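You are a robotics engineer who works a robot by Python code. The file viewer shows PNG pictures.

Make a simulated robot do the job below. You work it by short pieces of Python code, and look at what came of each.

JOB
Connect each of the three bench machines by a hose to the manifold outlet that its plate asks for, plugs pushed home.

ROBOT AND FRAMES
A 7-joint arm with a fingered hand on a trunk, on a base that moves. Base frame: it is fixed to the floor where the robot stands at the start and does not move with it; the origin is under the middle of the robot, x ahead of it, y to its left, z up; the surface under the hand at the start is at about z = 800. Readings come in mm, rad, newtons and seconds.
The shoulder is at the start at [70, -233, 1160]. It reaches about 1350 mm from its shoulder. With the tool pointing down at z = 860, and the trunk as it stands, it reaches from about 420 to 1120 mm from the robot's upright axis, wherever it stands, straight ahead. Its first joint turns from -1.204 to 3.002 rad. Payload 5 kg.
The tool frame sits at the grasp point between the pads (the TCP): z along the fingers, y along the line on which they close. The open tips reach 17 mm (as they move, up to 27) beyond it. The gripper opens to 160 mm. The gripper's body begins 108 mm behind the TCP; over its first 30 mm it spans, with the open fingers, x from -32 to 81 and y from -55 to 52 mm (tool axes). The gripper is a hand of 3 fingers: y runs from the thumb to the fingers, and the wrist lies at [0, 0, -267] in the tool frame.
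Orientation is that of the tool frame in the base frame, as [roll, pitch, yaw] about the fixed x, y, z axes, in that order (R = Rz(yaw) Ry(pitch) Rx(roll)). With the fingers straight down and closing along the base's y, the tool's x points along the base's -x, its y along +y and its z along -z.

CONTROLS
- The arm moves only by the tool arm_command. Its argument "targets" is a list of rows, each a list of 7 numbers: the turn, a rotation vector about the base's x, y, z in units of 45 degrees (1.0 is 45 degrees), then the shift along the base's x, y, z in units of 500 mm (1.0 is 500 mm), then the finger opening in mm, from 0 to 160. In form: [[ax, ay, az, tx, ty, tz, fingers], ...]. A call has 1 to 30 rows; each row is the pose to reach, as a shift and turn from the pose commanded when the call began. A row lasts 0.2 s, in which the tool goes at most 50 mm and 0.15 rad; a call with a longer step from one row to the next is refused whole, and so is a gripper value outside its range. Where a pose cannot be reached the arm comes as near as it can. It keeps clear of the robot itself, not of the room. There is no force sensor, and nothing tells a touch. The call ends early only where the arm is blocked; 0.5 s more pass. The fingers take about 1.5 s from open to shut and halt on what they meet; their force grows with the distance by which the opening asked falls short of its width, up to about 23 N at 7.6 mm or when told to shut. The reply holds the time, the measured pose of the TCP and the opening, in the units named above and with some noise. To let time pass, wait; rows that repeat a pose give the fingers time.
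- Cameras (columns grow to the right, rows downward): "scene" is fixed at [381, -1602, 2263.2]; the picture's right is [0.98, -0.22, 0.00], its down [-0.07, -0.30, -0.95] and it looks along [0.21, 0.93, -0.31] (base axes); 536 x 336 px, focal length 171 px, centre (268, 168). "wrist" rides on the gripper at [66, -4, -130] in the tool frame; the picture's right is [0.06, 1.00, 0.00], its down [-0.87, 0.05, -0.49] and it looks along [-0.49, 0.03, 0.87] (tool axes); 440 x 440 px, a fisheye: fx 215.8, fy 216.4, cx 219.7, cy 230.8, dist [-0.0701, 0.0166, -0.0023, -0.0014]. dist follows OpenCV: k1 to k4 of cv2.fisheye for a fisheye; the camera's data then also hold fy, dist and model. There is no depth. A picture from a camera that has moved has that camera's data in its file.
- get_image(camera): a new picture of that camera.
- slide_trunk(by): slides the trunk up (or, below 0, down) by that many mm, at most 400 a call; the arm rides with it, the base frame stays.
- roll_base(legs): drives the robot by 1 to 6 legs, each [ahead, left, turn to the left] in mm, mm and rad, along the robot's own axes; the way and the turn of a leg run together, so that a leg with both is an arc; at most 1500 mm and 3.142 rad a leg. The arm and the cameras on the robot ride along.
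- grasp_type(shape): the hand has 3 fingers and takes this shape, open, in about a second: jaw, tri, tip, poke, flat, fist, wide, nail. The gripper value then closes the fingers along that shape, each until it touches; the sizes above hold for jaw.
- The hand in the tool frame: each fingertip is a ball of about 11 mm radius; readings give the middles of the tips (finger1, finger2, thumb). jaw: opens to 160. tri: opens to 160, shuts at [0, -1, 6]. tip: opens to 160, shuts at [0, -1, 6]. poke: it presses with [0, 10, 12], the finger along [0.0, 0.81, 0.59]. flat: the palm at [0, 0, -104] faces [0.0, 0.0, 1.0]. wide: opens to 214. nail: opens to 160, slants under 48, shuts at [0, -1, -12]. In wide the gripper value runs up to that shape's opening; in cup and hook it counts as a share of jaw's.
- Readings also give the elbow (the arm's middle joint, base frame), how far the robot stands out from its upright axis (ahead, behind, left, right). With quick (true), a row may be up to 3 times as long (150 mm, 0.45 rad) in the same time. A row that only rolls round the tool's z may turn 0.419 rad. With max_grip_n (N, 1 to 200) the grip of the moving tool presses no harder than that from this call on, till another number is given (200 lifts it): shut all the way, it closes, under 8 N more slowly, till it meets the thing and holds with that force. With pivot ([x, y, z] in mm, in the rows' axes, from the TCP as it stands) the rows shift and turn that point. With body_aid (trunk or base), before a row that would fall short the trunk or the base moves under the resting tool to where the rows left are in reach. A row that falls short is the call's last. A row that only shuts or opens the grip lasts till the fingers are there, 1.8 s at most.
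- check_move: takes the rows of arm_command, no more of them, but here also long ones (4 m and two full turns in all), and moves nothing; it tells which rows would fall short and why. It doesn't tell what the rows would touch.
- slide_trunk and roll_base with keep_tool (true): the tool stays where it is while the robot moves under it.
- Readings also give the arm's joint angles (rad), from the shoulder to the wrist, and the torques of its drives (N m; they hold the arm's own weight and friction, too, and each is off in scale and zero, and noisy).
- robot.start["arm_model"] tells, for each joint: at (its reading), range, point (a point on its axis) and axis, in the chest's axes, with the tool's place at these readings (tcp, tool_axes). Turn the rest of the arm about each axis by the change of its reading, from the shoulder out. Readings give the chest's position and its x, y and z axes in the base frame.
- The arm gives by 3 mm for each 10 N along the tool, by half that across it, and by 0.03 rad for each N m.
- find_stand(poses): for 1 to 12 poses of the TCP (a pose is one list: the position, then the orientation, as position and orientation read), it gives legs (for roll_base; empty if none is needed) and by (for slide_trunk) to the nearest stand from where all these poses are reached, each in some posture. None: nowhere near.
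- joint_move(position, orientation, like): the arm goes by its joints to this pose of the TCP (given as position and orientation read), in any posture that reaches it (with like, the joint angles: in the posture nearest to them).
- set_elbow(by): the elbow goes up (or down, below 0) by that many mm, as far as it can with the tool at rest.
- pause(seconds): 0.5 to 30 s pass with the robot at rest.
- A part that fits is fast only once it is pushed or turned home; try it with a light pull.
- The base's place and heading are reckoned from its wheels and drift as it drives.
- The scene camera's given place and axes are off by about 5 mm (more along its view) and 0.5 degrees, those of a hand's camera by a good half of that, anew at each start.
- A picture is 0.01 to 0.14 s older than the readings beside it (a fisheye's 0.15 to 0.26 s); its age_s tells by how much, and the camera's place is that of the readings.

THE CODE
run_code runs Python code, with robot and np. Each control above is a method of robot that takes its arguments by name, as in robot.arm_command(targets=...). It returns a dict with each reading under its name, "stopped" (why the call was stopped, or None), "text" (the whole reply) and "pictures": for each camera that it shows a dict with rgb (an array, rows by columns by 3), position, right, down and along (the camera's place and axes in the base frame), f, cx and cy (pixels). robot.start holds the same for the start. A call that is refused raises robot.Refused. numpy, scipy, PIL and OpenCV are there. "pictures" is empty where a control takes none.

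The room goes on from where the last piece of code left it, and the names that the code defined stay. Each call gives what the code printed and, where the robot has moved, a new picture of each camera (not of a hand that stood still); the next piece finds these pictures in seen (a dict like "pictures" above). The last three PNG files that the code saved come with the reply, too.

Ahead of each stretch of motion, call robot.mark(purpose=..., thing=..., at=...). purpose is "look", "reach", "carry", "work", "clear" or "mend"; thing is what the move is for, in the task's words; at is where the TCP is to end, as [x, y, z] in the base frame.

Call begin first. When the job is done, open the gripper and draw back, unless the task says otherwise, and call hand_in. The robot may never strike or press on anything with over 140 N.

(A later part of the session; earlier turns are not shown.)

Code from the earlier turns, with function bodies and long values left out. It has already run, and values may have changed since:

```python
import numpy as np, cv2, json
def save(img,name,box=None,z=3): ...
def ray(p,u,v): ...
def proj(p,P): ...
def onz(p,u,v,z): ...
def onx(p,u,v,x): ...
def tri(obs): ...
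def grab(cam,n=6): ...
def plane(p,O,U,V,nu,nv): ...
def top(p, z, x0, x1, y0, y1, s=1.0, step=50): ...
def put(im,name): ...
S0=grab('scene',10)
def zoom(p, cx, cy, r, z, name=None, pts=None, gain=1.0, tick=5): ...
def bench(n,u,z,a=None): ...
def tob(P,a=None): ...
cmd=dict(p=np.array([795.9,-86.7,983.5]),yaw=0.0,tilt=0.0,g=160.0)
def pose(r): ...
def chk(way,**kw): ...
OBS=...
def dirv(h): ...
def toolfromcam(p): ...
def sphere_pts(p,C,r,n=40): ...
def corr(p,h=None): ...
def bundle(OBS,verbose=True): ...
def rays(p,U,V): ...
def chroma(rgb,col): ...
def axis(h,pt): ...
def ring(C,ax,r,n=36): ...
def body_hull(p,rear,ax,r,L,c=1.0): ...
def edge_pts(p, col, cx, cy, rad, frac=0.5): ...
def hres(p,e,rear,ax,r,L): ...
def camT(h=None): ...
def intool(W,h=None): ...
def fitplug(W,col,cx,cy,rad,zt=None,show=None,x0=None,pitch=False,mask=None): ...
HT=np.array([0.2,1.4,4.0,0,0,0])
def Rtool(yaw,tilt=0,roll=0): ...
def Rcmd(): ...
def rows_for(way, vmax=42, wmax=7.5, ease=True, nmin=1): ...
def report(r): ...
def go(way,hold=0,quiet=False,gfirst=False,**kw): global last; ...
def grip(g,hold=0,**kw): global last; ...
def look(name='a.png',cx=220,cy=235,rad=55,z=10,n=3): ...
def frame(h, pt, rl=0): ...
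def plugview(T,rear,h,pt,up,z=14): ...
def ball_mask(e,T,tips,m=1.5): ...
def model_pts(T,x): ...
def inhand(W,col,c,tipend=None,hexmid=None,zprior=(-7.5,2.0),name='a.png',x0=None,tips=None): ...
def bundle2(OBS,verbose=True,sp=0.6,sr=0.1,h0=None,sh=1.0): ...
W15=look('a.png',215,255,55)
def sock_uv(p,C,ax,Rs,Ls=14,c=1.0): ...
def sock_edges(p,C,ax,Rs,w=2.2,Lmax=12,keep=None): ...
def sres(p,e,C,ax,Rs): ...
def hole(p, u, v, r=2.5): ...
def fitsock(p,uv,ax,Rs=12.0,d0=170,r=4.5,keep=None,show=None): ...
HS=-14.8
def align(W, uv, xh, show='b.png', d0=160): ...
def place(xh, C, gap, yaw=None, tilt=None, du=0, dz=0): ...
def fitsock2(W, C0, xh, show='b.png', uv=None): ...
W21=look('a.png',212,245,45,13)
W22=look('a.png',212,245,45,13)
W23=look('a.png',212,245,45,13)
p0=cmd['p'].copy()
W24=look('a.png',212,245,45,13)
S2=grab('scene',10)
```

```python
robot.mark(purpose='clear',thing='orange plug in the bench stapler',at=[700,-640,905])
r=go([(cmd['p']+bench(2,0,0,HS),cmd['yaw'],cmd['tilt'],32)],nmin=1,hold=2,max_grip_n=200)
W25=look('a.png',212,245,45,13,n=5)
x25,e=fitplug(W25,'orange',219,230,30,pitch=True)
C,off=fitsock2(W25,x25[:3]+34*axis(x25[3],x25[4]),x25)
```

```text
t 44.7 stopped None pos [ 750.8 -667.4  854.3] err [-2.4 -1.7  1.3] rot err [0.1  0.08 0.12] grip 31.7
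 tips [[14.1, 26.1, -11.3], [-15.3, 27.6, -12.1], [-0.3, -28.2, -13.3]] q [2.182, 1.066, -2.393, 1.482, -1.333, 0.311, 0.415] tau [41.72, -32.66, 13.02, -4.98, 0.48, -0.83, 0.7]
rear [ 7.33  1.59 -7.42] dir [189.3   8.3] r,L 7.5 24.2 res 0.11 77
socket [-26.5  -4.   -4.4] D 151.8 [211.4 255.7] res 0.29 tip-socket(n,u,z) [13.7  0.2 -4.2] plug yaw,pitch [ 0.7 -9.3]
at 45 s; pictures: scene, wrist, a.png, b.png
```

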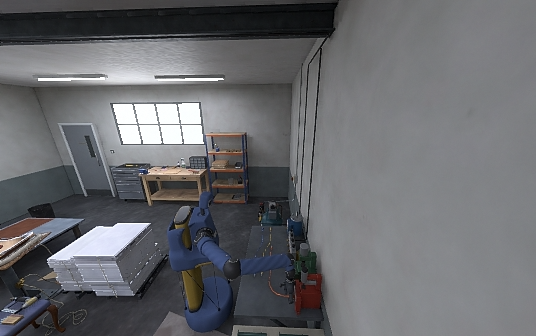

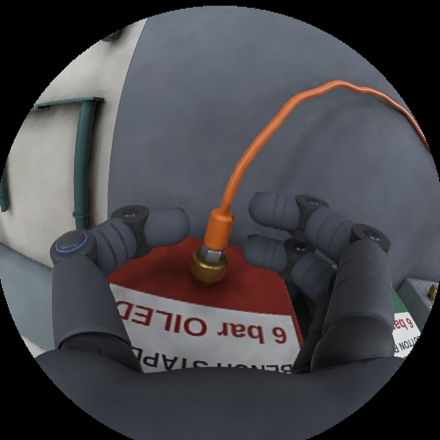

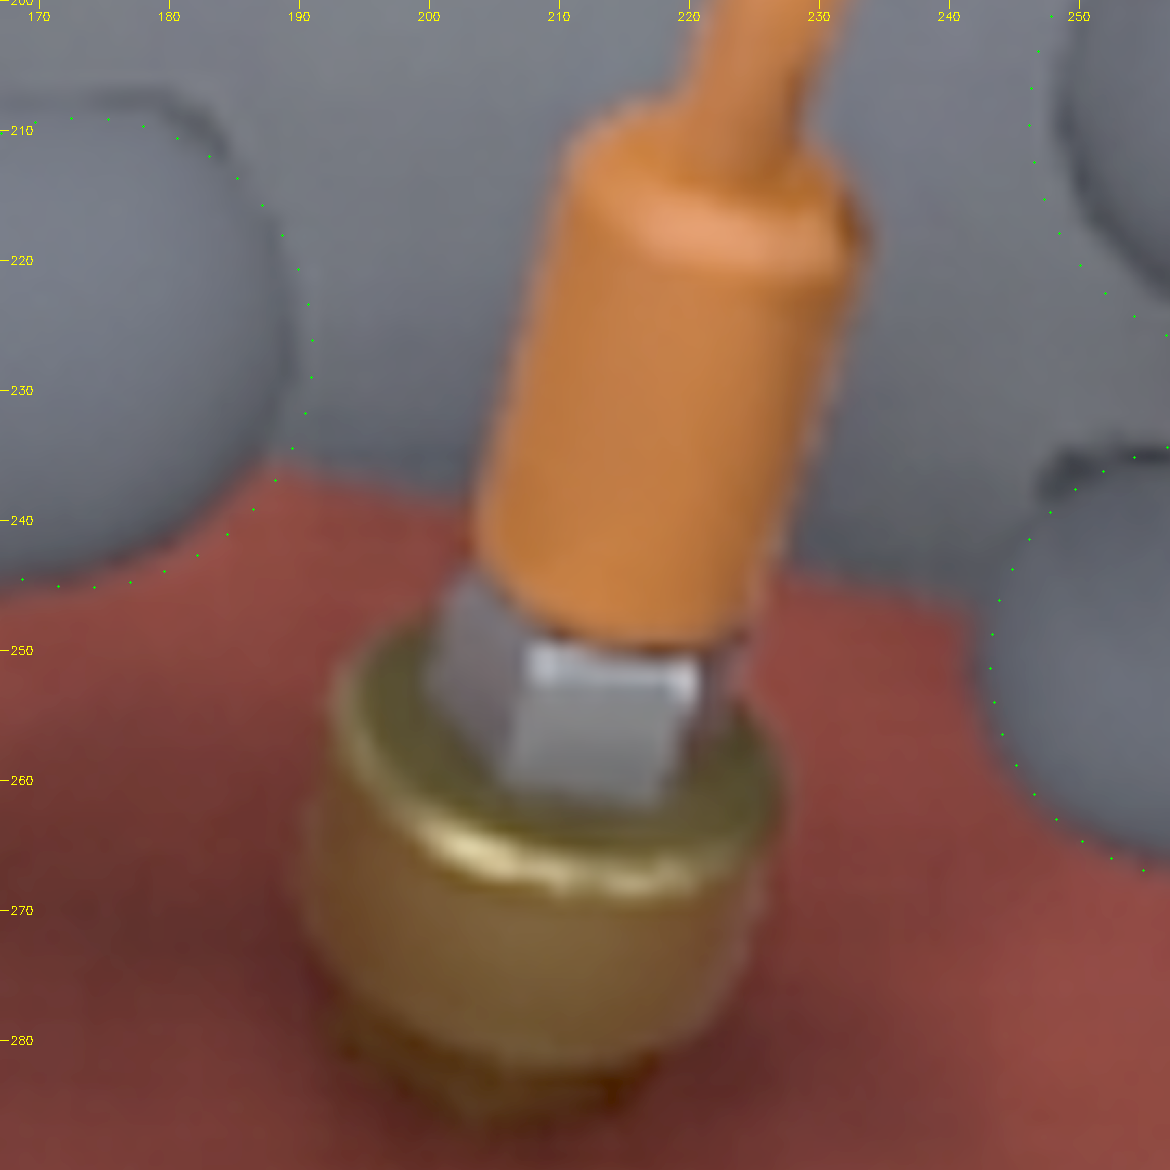

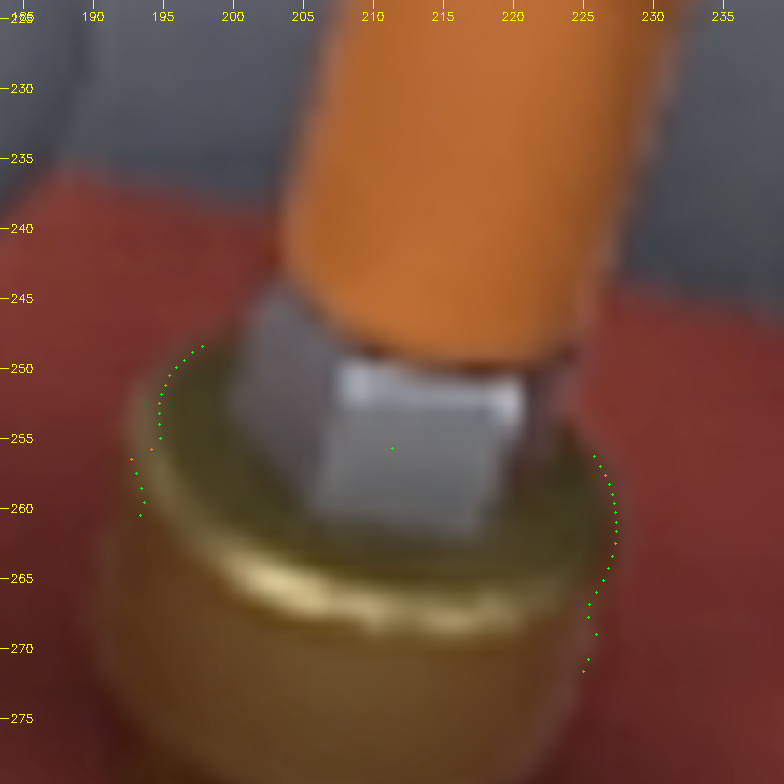

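```python
b0=tob(cmd['p'])
robot.mark(purpose='reach',thing='orange hose, left plug',at=[746,-98,798])
G=np.array([745,-104,0])
r=go([(bench(b0[0]-5,b0[1],b0[2]+26),-4.8,-1,32),(bench(835,-340,910),8,0,30),(bench(770,-40,900),52,0,27),([G[0],G[1],845],82,0,27)],hold=2)
W26=look('a.png',220,215,70,9)
save(W26['rgb'][::-1,::-1],'b.png',None,2.5)
```

```text
t 49.6 stopped None pos [ 745.1 -103.7  848.5] err [0.1 0.3 3.5] rot err [-0.17 -0.01  0.02] grip 27.3
 tips [[15.7, 23.6, -10.7], [-15.0, 23.3, -11.1], [0.5, -25.7, -13.2]] q [2.056, 0.454, -2.162, 1.881, -1.094, 0.297, -0.059] tau [51.06, -2.93, 11.42, -5.73, 0.37, -0.87, 0.53]
at 50 s; pictures: scene, wrist, a.png, b.png
```

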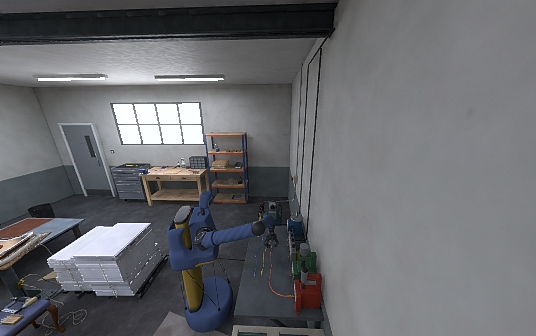

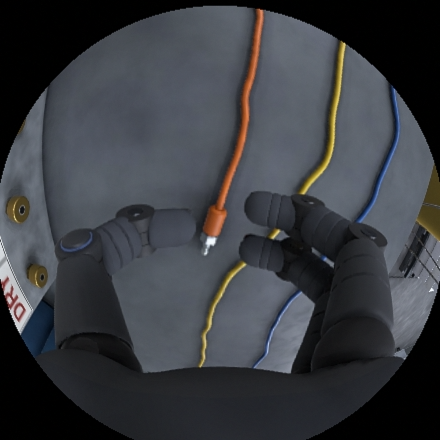

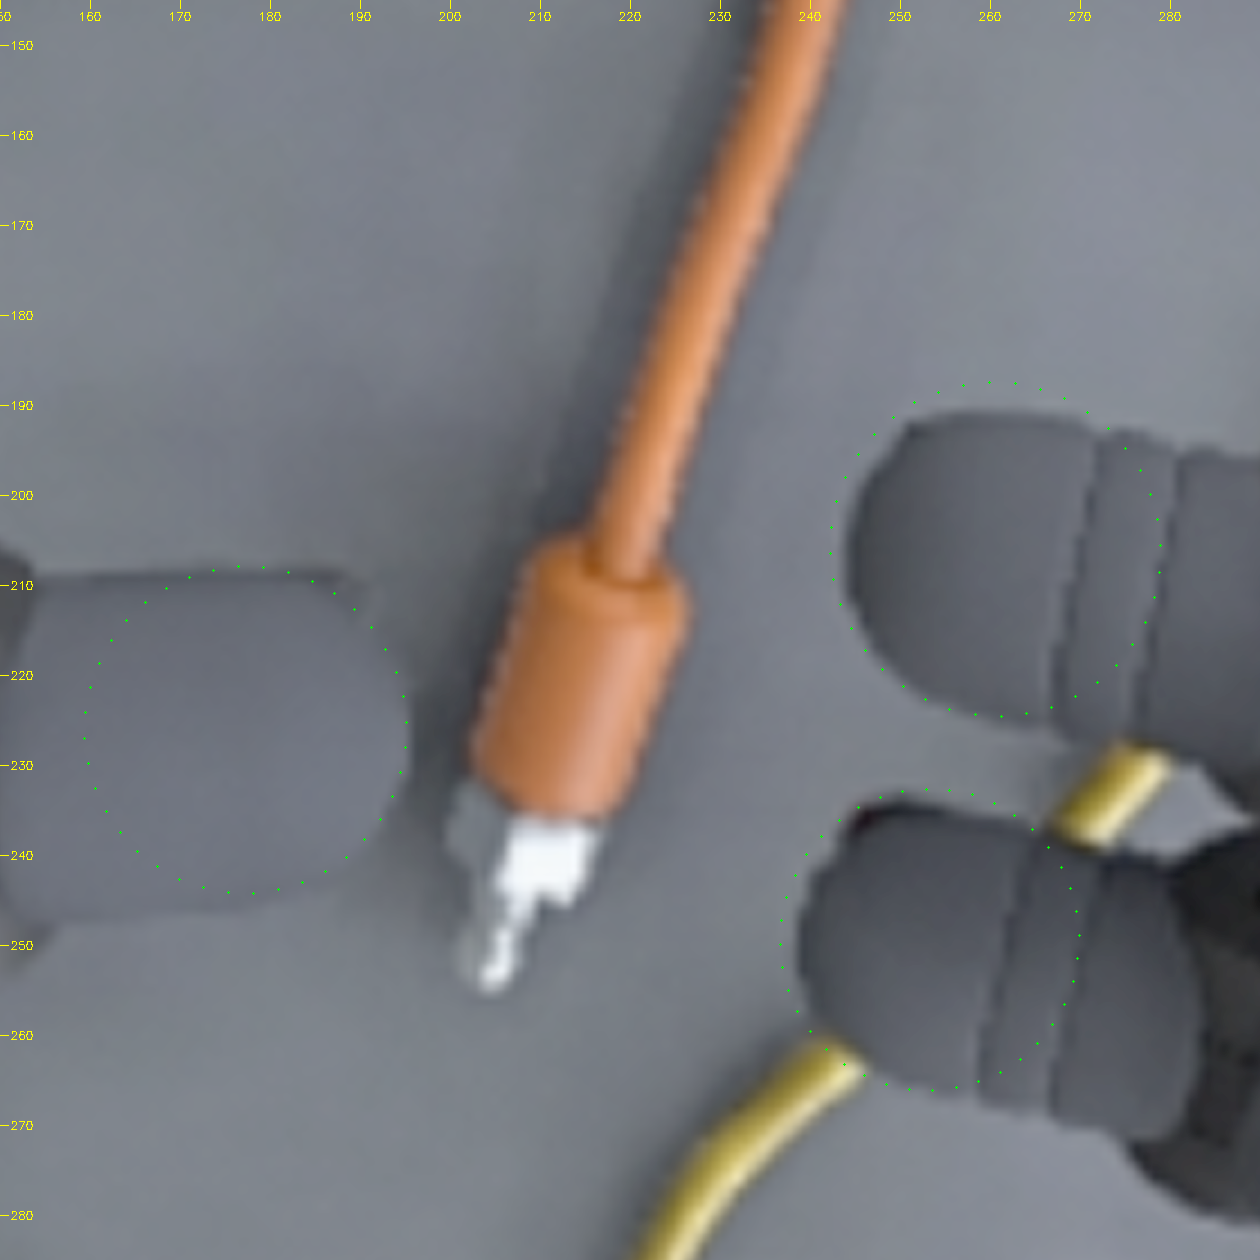

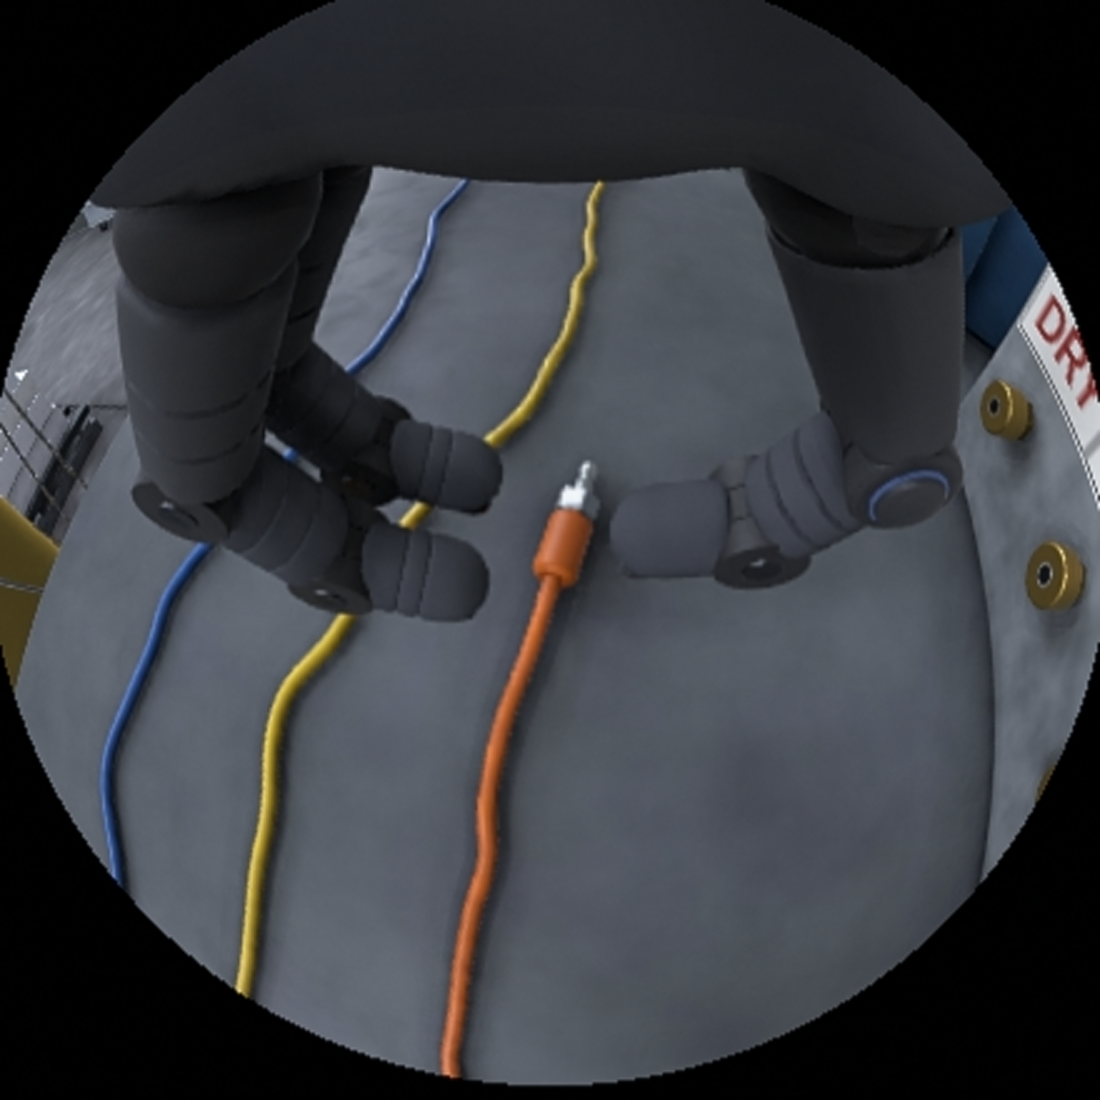

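```python
def plug_world(W,col,c,rad=24):
    x,e=fitplug(W,col,c[0],c[1],rad)
    a,b=toolfromcam(W); print(' measured z of plug',(a+b.apply(x[:3]))[2].round(1),'tool',a.round(1),'err',(a-cmd['p']).round(1))
    return x,a
def grasp_pose(W,col,c,rad=24,zplug=806.8,xr=10.0,dyaw=6.0,zc=None):
    x,a=plug_world(W,col,c,rad)
    x,e=fitplug(W,col,c[0],c[1],rad,zt=a[2]-zplug)
    R=Rcmd(); rear=cmd['p']+R.apply(x[:3]); d=R.apply(axis(x[3],0)); h=np.degrees(np.arctan2(d[1],d[0]))
    h=cmd['yaw']+((h-cmd['yaw']+180)%360-180); yaw=h+dyaw
    p=rear-Rtool(yaw).apply([xr,-0.4,0]); p[2]=cmd['p'][2]-(a[2]-798.3)-1.2
    print(' heading',round(h,1),'grasp',p.round(1),round(yaw,1)); return p,yaw
def overlay_top(W,p,yaw,name,z=803,s=6):
    T=intool(W,HT); R=Rcmd(); Rg=Rtool(yaw); a,_=toolfromcam(W)
    O=np.r_[p[:2],cmd['p'][2]-(a[2]-z)]+Rg.apply([60,-90,0])
    im=plane(T,R.inv().apply(O-cmd['p']),R.inv().apply(Rg.apply([0,1/s,0])),R.inv().apply(Rg.apply([-1/s,0,0])),180*s,130*s).copy()
    for (x_,y_) in((15,24),(-15,24),(0,-25)):
        cv2.circle(im,(int((y_+90)*s),int((60-x_)*s)),11*s,(0,255,0),1); cv2.circle(im,(int((y_*2+90)*s),int((60-x_)*s)),13*s,(255,255,0),1)
    put(im,name)
gp,gy=grasp_pose(W26,'orange',(214.5,221))
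overlay_top(W26,gp,gy,'a.png')
print(hole(W26,22,209.7,3.5),hole(W26,42.5,277.3,2.5))
```

```text
rear [-8.97 -0.22 39.57] dir [193.7   0. ] r,L 7.5 24.2 res 0.19 85
 measured z of plug 807.9 tool [ 744.6 -103.7  847.5] err [-0.4  0.3  2.5]
rear [-10.01  -0.32  40.66] dir [193.7   0. ] r,L 7.69 23.48 res 0.09 85
 heading 68.3 grasp [749.  -84.4 794.6] 74.3
[ 21.75390023 209.59506474] [ 41.87338701 276.98318333]
at 50 s; pictures: a.png
```

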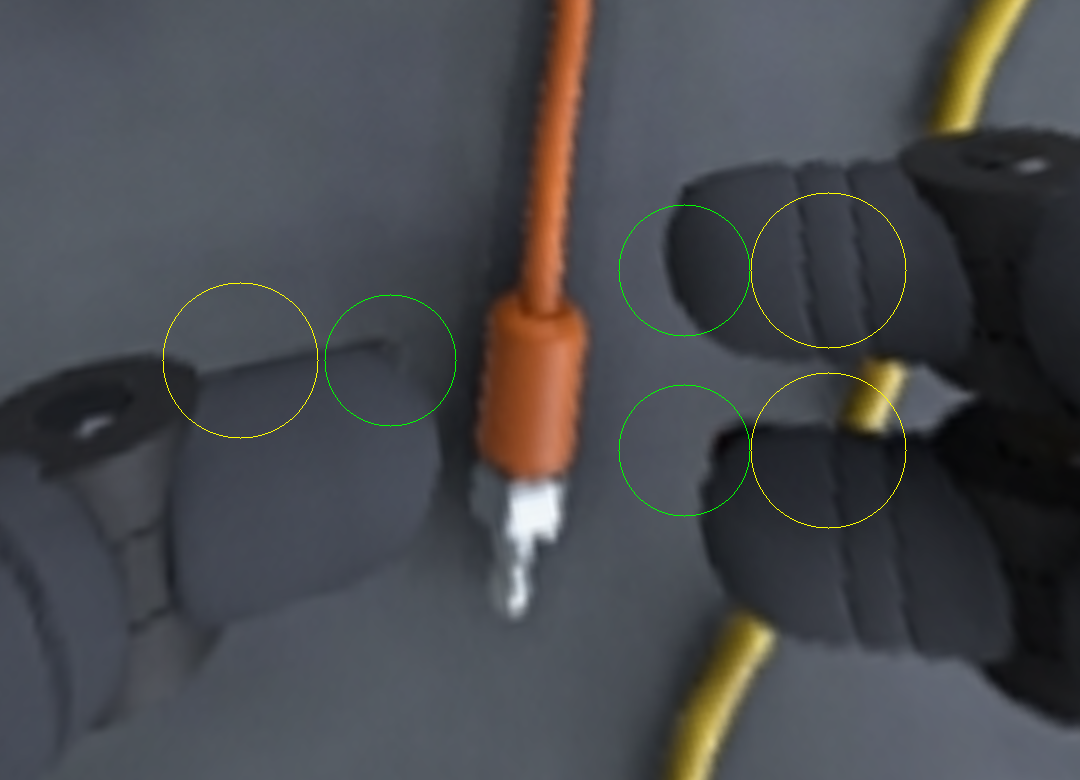

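```python
OBS['o2']=[('W0',179.4,253.9),('W26',21.75,209.6)]; OBS['o1'].append(('W26',41.9,277.0))
gp2=gp+Rtool(gy).apply([0.4,0,0])
r=go([(gp2+[0,0,22],gy,0,26),(gp2,gy,0,26)],vmax=14,hold=1)
W27=look('a.png'); x,a=plug_world(W27,'orange',(217,230),30)
```

```text
t 51.6 stopped None pos [746.3 -85.2 797.7] err [-2.6 -0.4  3.1] rot err [0.33 0.12 0.39] grip 27.5
 tips [[15.2, 24.0, -11.5], [-14.5, 24.4, -12.8], [-0.4, -24.7, -13.0]] q [1.976, 0.424, -2.159, 1.852, -1.07, 0.236, 0.08] tau [48.21, -1.44, 8.09, -2.0, 0.94, -0.68, 0.67]
rear [ 7.91 -0.66 -8.81] dir [186.   0.] r,L 7.5 24.2 res 0.2 84
 measured z of plug 807.2 tool [746.4 -85.4 798.4] err [-2.5 -0.6  3.8]
at 52 s; pictures: scene, wrist, a.png
```

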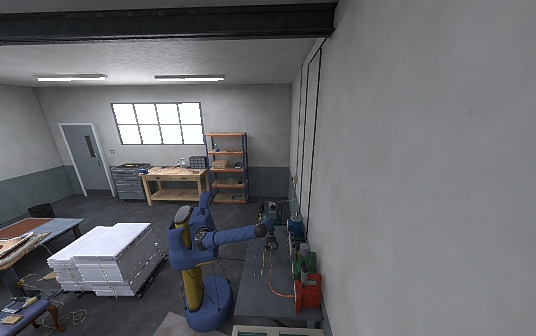

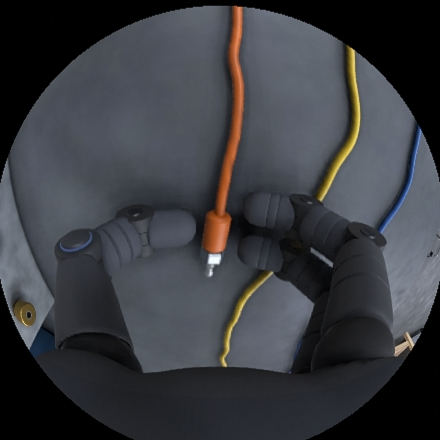

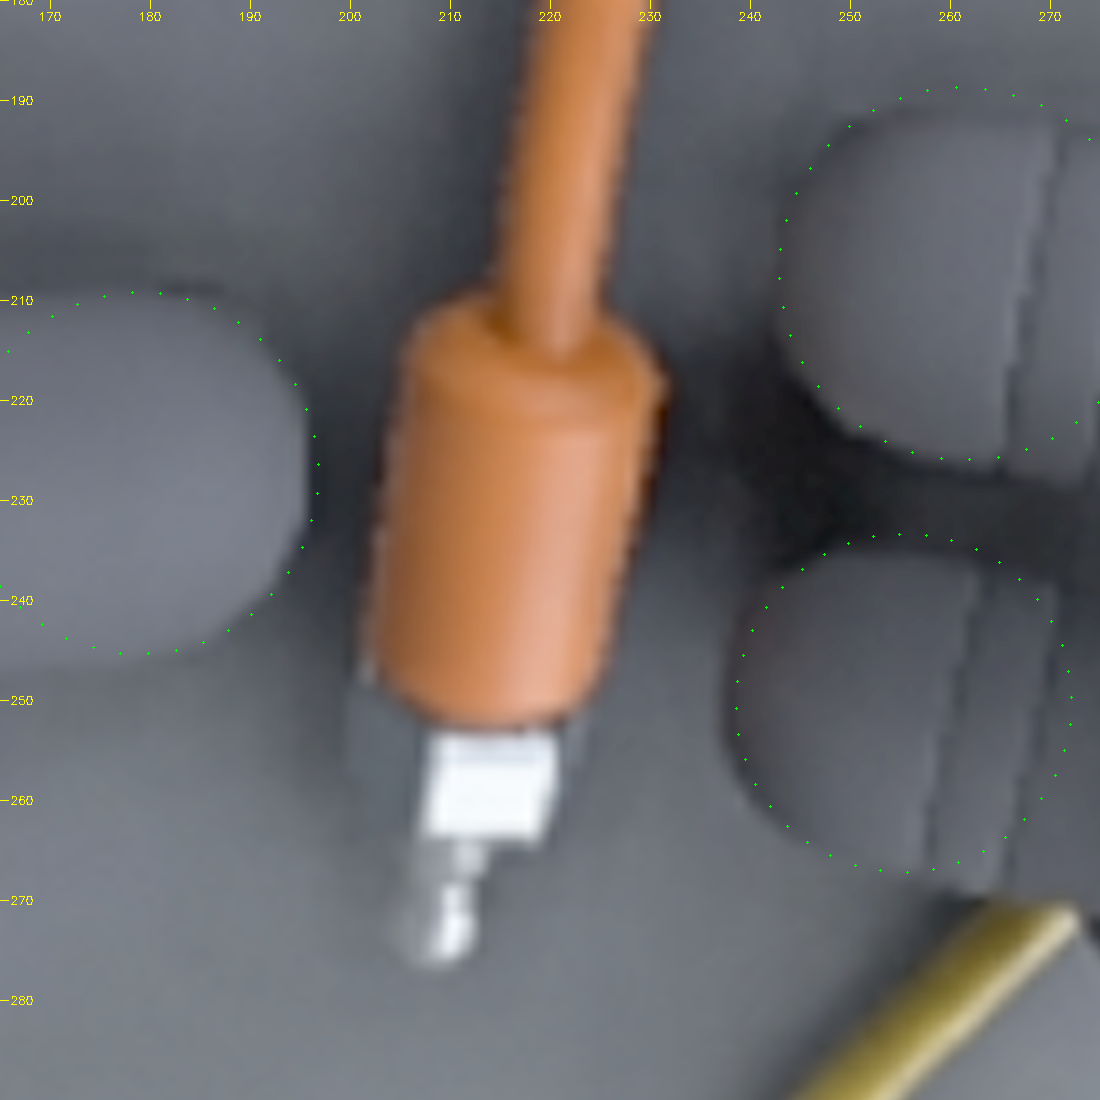

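```python
r=go([(cmd['p']+Rcmd().apply([-2.6,0,0])+[0,0,0.2],cmd['yaw'],0,21)],nmin=1,quiet=True)
r=grip(0,hold=4,max_grip_n=12)
W28=look('a.png')
```

```text
t 53.7 stopped None pos [749.8 -82.3 797.3] err [ 0.2 -0.   2.5] rot err [0.28 0.14 0.27] grip 13.1
 tips [[15.1, 16.1, -12.5], [-14.8, 15.3, -12.7], [-0.4, -17.1, -15.2]] q [1.972, 0.419, -2.157, 1.845, -1.07, 0.239, 0.08] tau [50.79, -4.07, 11.69, -3.82, 0.55, -1.18, 0.68]
at 54 s; pictures: scene, wrist, a.png
```

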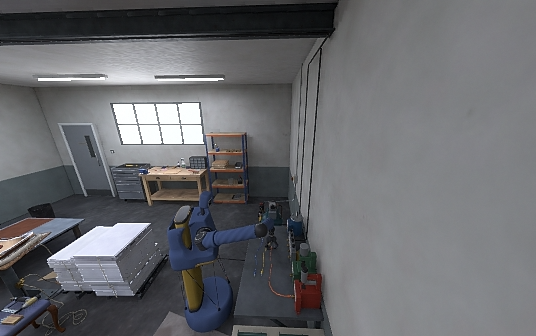

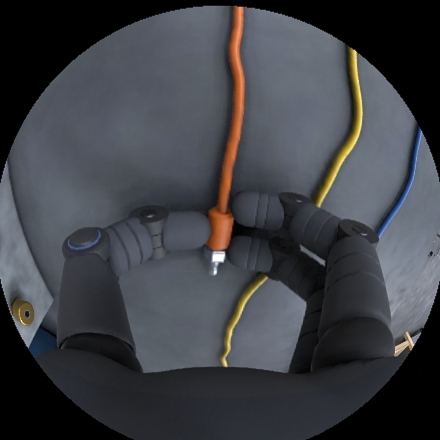

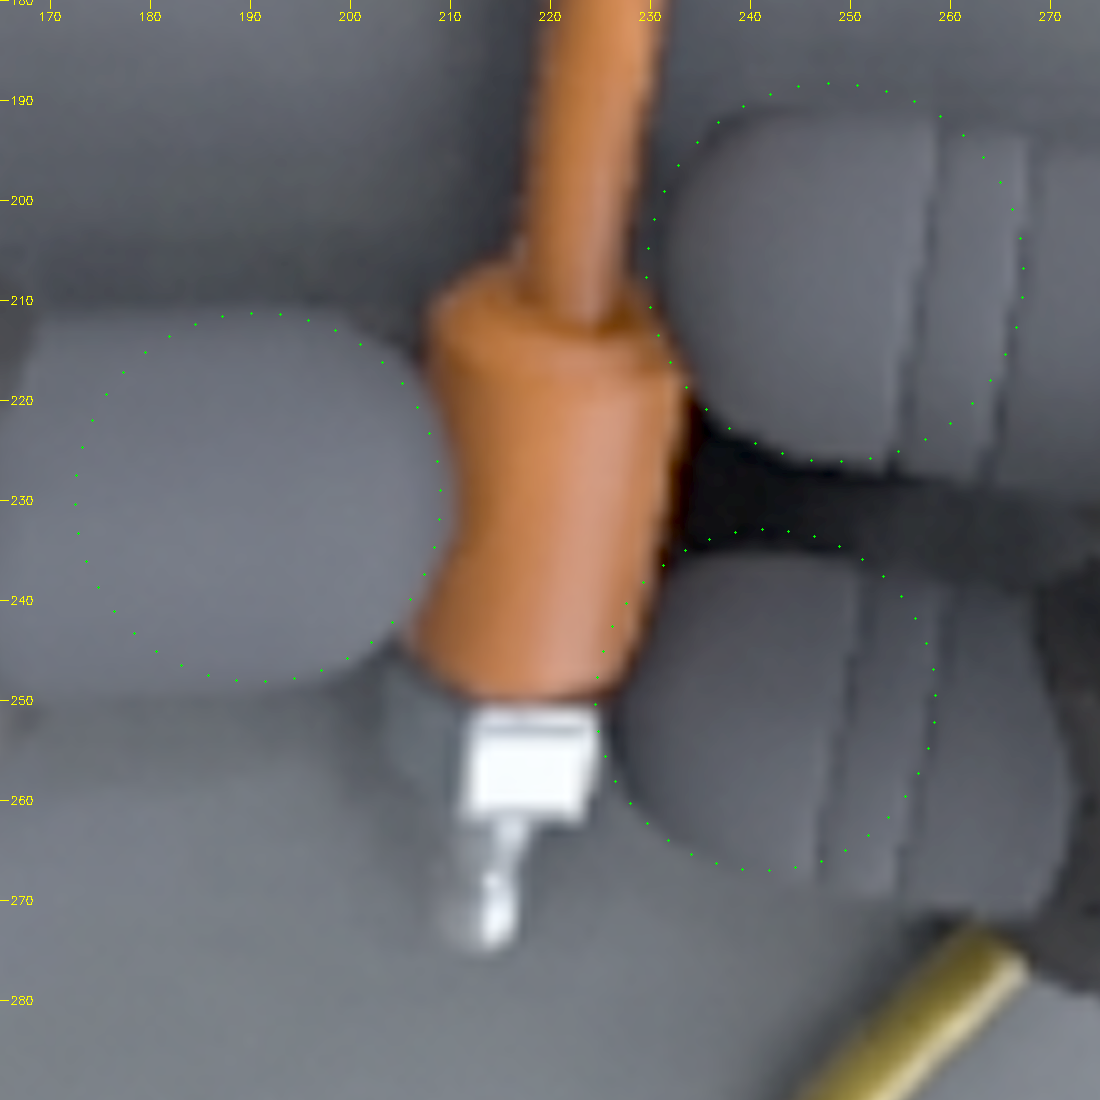

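```python
HE,X,V=bundle2(OBS,verbose=False)
for k in('red','green','o4','o2','o1'): print(k,tob(X[k]).round(1))
# mouth of the stapler's inlet in commanded coordinates, from the seated plug
home_p=bench(899.8,-448.06,852.99); Mred=home_p+Rtool(-4.8,-1).apply(np.array([7.3,1.3,-5.5])+34.2*axis(189.7,-1))
D=Mred-X['red']; print('cmd mouth',tob(Mred).round(1),'offset',tob(D).round(1))
xh,tipT,_=inhand(W28,'orange',(220,232),tipend=(213.2,275.3),hexmid=(216.2,262.0),zprior=(-8.5,0.7),x0=[9,0,-8.5,184,0],name=None)
def lift():
    p0=cmd['p'].copy(); r=go([(p0+[0,0,8],cmd['yaw'],0,0),(p0+[0,0,22],cmd['yaw'],0,0)],vmax=5.5,ease=False,hold=0)
    return r['grip_width']
M=X['o4']+D; yaw=HS+(xh[3]-180)+1.0
pre=M-14*dirv(HS)-Rtool(yaw).apply(tipT+[0,0,1.8]); print(tob(pre).round(1),yaw)
robot.mark(purpose='carry',thing='orange hose plug to the 6 bar OILED outlet',at=[float(v) for v in pre])
g=lift()
W29=look('a.png')
```

```text
red [ 921.8 -449.9  860.5]
green [ 921.5 -260.6  860.5]
o4 [919.7 -55.9 861.6]
o2 [918.4 103.9 863.4]
o1 [919.8 183.5 862.1]
cmd mouth [ 926.7 -447.8  858.6] offset [ 4.9  2.1 -1.9]
rear [10.4  0.9 -9.2] dir,pitch(+ = tip down) [183.4  -0.6] sd [0.4 0.1 0.7 0.3 0.7] tip [-38.   -2.   -9.7] n 41 res 0.43 [[213.2, 275.2], [215.5, 262.3]]
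[872.6 -54.9 851.8] -10.358554902197131
t 54.8 stopped None pos [747.3 -82.4 818.2] err [-2.3 -0.1  1.4] rot err [0.28 0.14 0.27] grip 10.2
 tips [[15.0, 15.0, -12.2], [-15.2, 15.6, -11.4], [0.1, -15.4, -13.0]] q [2.005, 0.421, -2.155, 1.855, -1.077, 0.265, 0.086] tau [53.83, -2.8, 12.45, -4.81, 0.4, -0.82, 0.66]
at 55 s; pictures: scene, wrist, a.png
```

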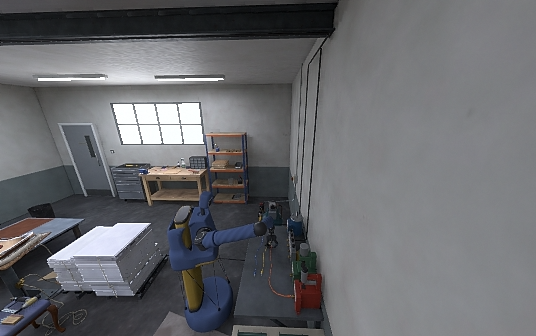

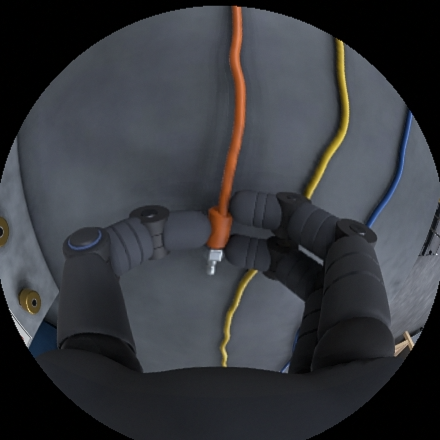

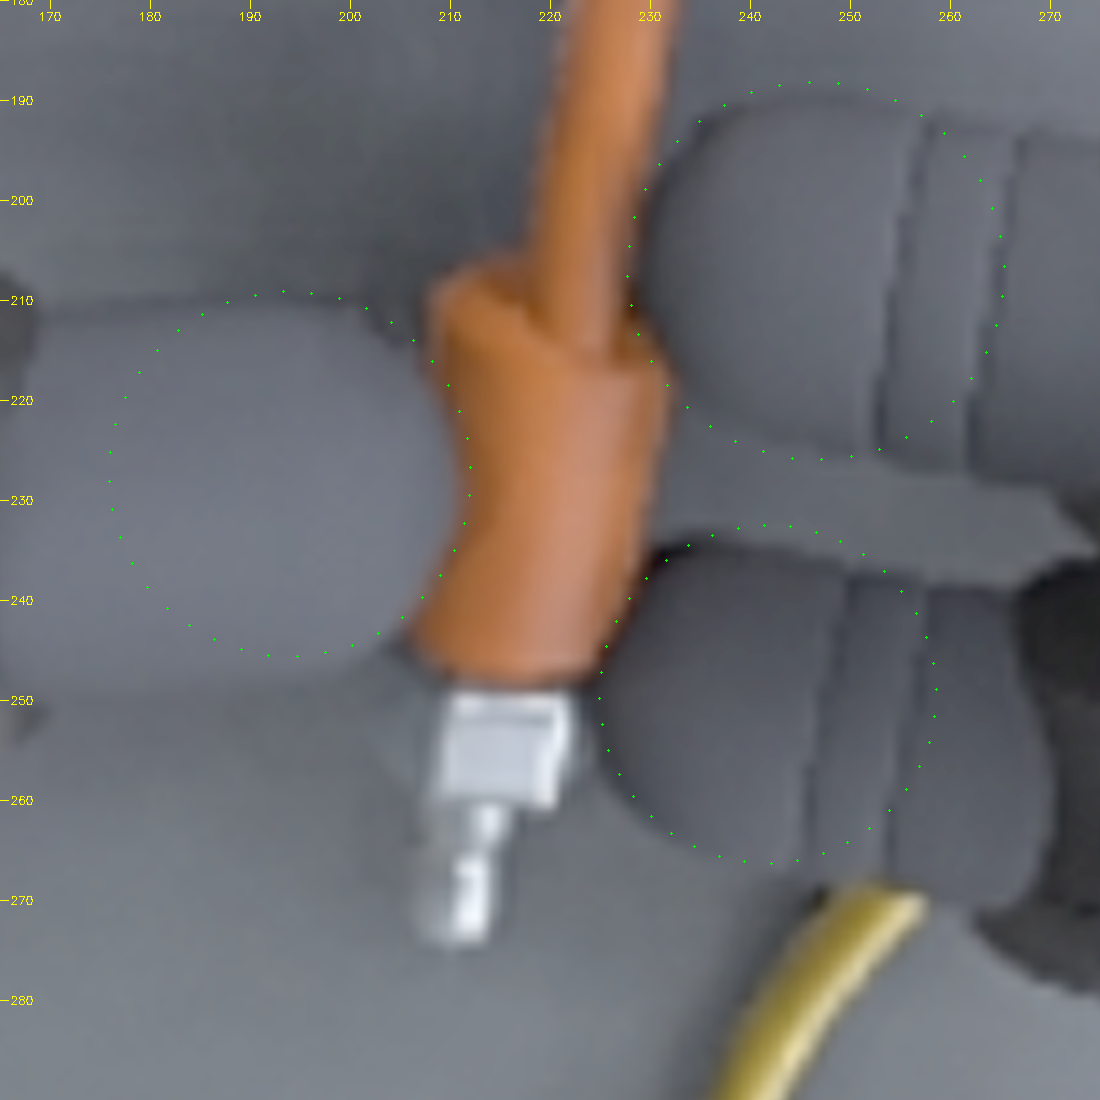

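```python
yaw=HS+5.5
pre=M-14*dirv(HS)-Rtool(yaw).apply([-38.5,-3.5,-7.8])
r=go([(bench(775,70,846),52,0,0),(bench(830,-35,852),5,0,0),(pre,yaw,0,0)],vmax=22,wmax=7,hold=2)
W30=look('a.png',215,255,55,11,n=5)
save(W30['rgb'][::-1,::-1],'b.png',None,2.5)
```

```text
t 58.1 stopped None pos [ 826.6 -277.4  855. ] err [-1.7  0.6  3.1] rot err [-0.17 -0.09 -0.07] grip 9.7
 tips [[15.0, 15.0, -12.2], [-15.2, 15.6, -11.4], [0.1, -15.4, -13.0]] q [1.991, 0.66, -2.121, 1.669, -1.255, 0.29, 1.129] tau [53.92, -8.74, 12.4, -4.09, 0.76, -0.78, 0.72]
at 58 s; pictures: scene, wrist, a.png, b.png
```

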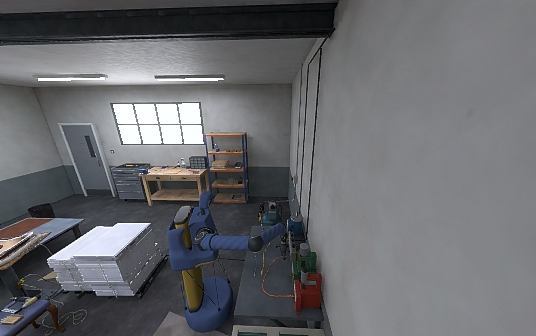

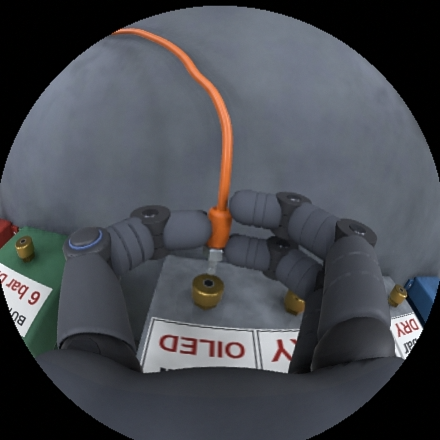

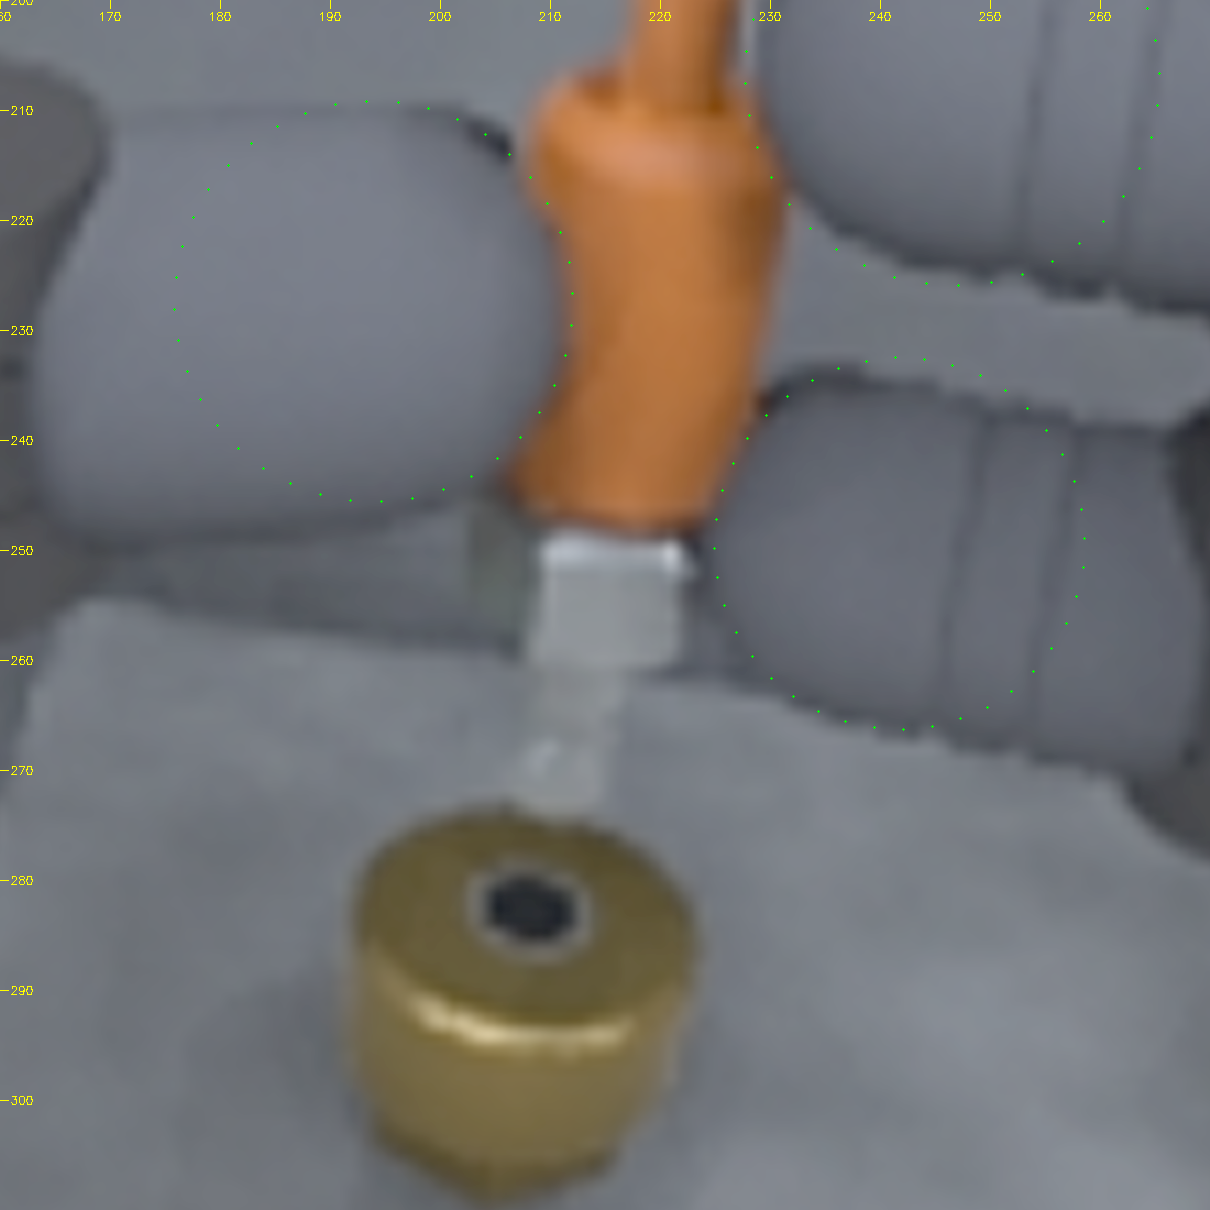

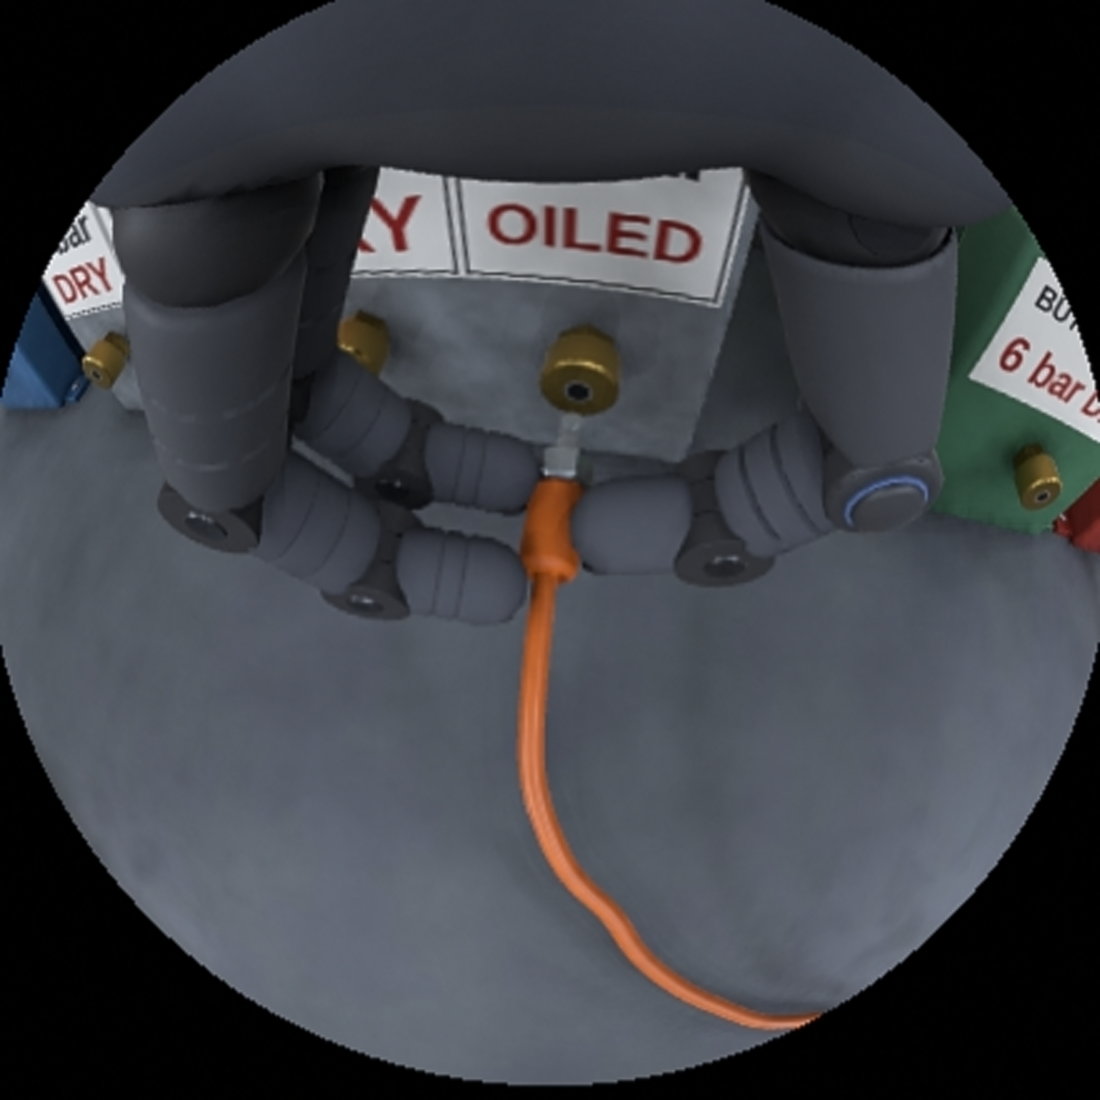

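```python
xh,tipT,_=inhand(W30,'orange',(220,232),tipend=(210.2,274.3),hexmid=(214.3,260.7),zprior=(-7.0,1.0),x0=[9,0,-7,185,0])
def sockinfo(W,uv,xh,name='b.png'):
    T=intool(W,HT); R=Rcmd(); ims=[]
    C,Dd,uv,rs=fitsock(T,uv,R.inv().apply(dirv(HS)),12.3,165,5,show=ims); put(ims[0],name)
    o,d=ray(T,*uv); a,b=toolfromcam(W); tip=xh[:3]+48.5*axis(xh[3],xh[4])
    print('uv',uv.round(2),'size D',Dd.round(1),'res',rs.round(2),'err',tob(a-cmd['p']).round(1))
    for Dk in (Dd-3,Dd,Dd+3):
        Ck=o+d*Dk; print(Dk.round(1),'tip-sock',tob(R.apply(tip-Ck),HS).round(1),'cmd coords',tob(cmd['p']+R.apply(Ck)).round(1),'meas coords',tob(a+b.apply(Ck)).round(1))
    return o,d,Dd
o,d,Dd=sockinfo(W30,(208.3,282.6),xh)
# the same for the stapler's inlet, for reference
T=intool(W15,HT); o_,d_=ray(T,204.01,286.88); a,b=toolfromcam(W15); print('red ref',tob(a+b.apply(o_+d_*163.6*1.026)).round(1),tob(a-np.array([723.46,-657.73,851.23])).round(1))
```

```text
rear [ 8.7  0.6 -3.4] dir,pitch(+ = tip down) [185.7  -4.6] sd [0.5 0.1 0.9 0.3 0.8] tip [-39.4  -4.2  -7.4] n 44 res 0.41 [[210.3, 274.3], [213.2, 260.3]]
uv [208.19 282.62] size D 169.6 res 0.11 err [-1.5 -0.6  3. ]
166.6 tip-sock [-11.9   0.2   1.5] cmd coords [923.6 -54.5 857.8] meas coords [922.1 -55.  860.9]
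169.6 tip-sock [-14.    0.    3.7] cmd coords [925.7 -54.3 855.6] meas coords [924.1 -54.9 858.8]
172.6 tip-sock [-16.   -0.2   5.9] cmd coords [927.7 -54.2 853.4] meas coords [926.2 -54.7 856.6]
red ref [ 924.3 -450.4  859.2] [-0.1 -2.5  0.3]
at 58 s; pictures: a.png, b.png
```

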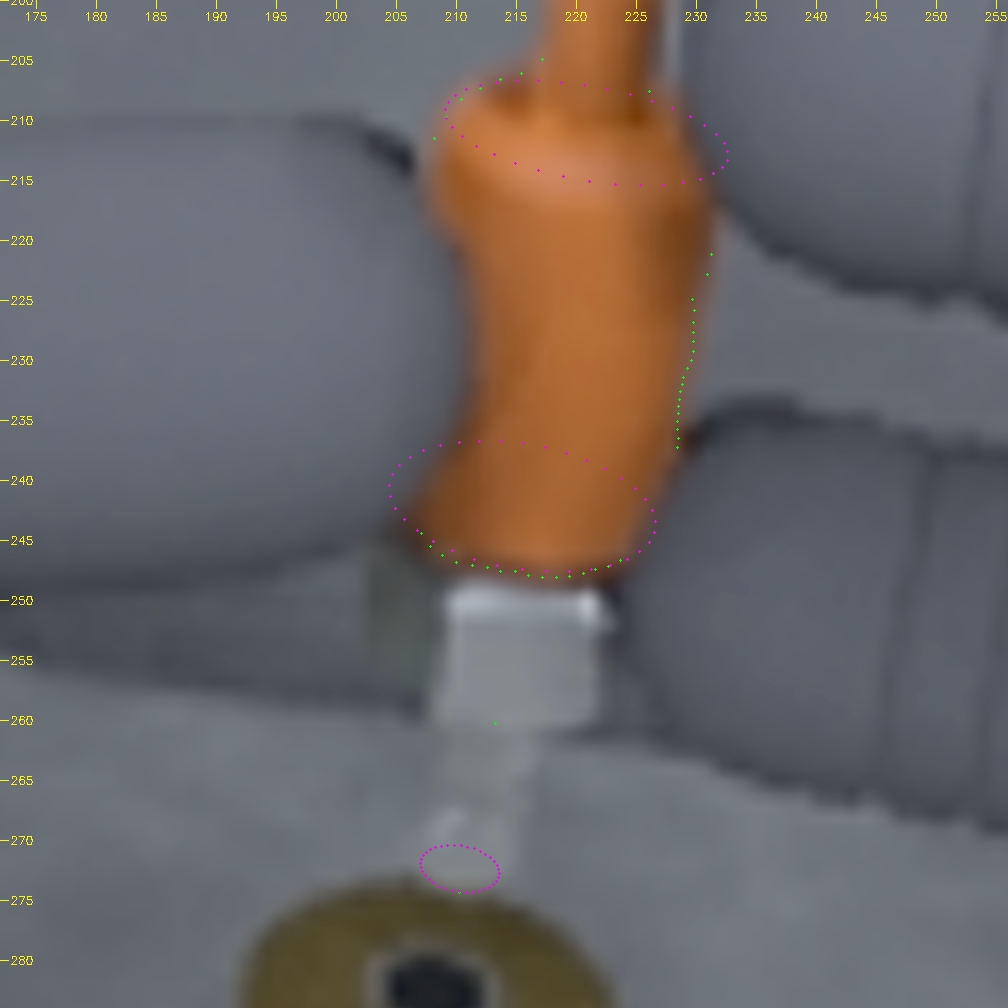

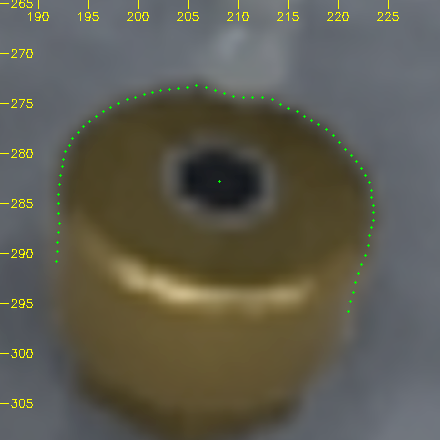

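```python
C=o+d*Dd
w=place(xh,C,1.5,yaw=HS+5.7,tilt=-2.0)
robot.mark(purpose='work',thing='orange plug into the 6 bar OILED outlet',at=[float(v) for v in w[0]+16*dirv(HS)])
r=go([w],vmax=5,ease=False,hold=2)
W31=look('a.png',210,262,32,18,n=5)
print(proj(intool(W31,HT),tipT),proj(intool(W31,HT),tipT+1.5*axis(xh[3],0)))
```

```text
t 59.2 stopped None pos [ 838.7 -281.6  852.2] err [-1.4 -0.3  2.6] rot err [-0.3  -0.18 -0.09] grip 9.7
 tips [[15.0, 15.0, -12.2], [-15.2, 15.6, -11.4], [0.1, -15.4, -13.0]] q [1.981, 0.639, -2.126, 1.606, -1.269, 0.332, 1.084] tau [55.26, -8.49, 12.15, -3.89, 0.53, -0.94, 0.79]
[210.34300498 272.37665567] [210.06985295 273.90166485]
at 59 s; pictures: scene, wrist, a.png
```

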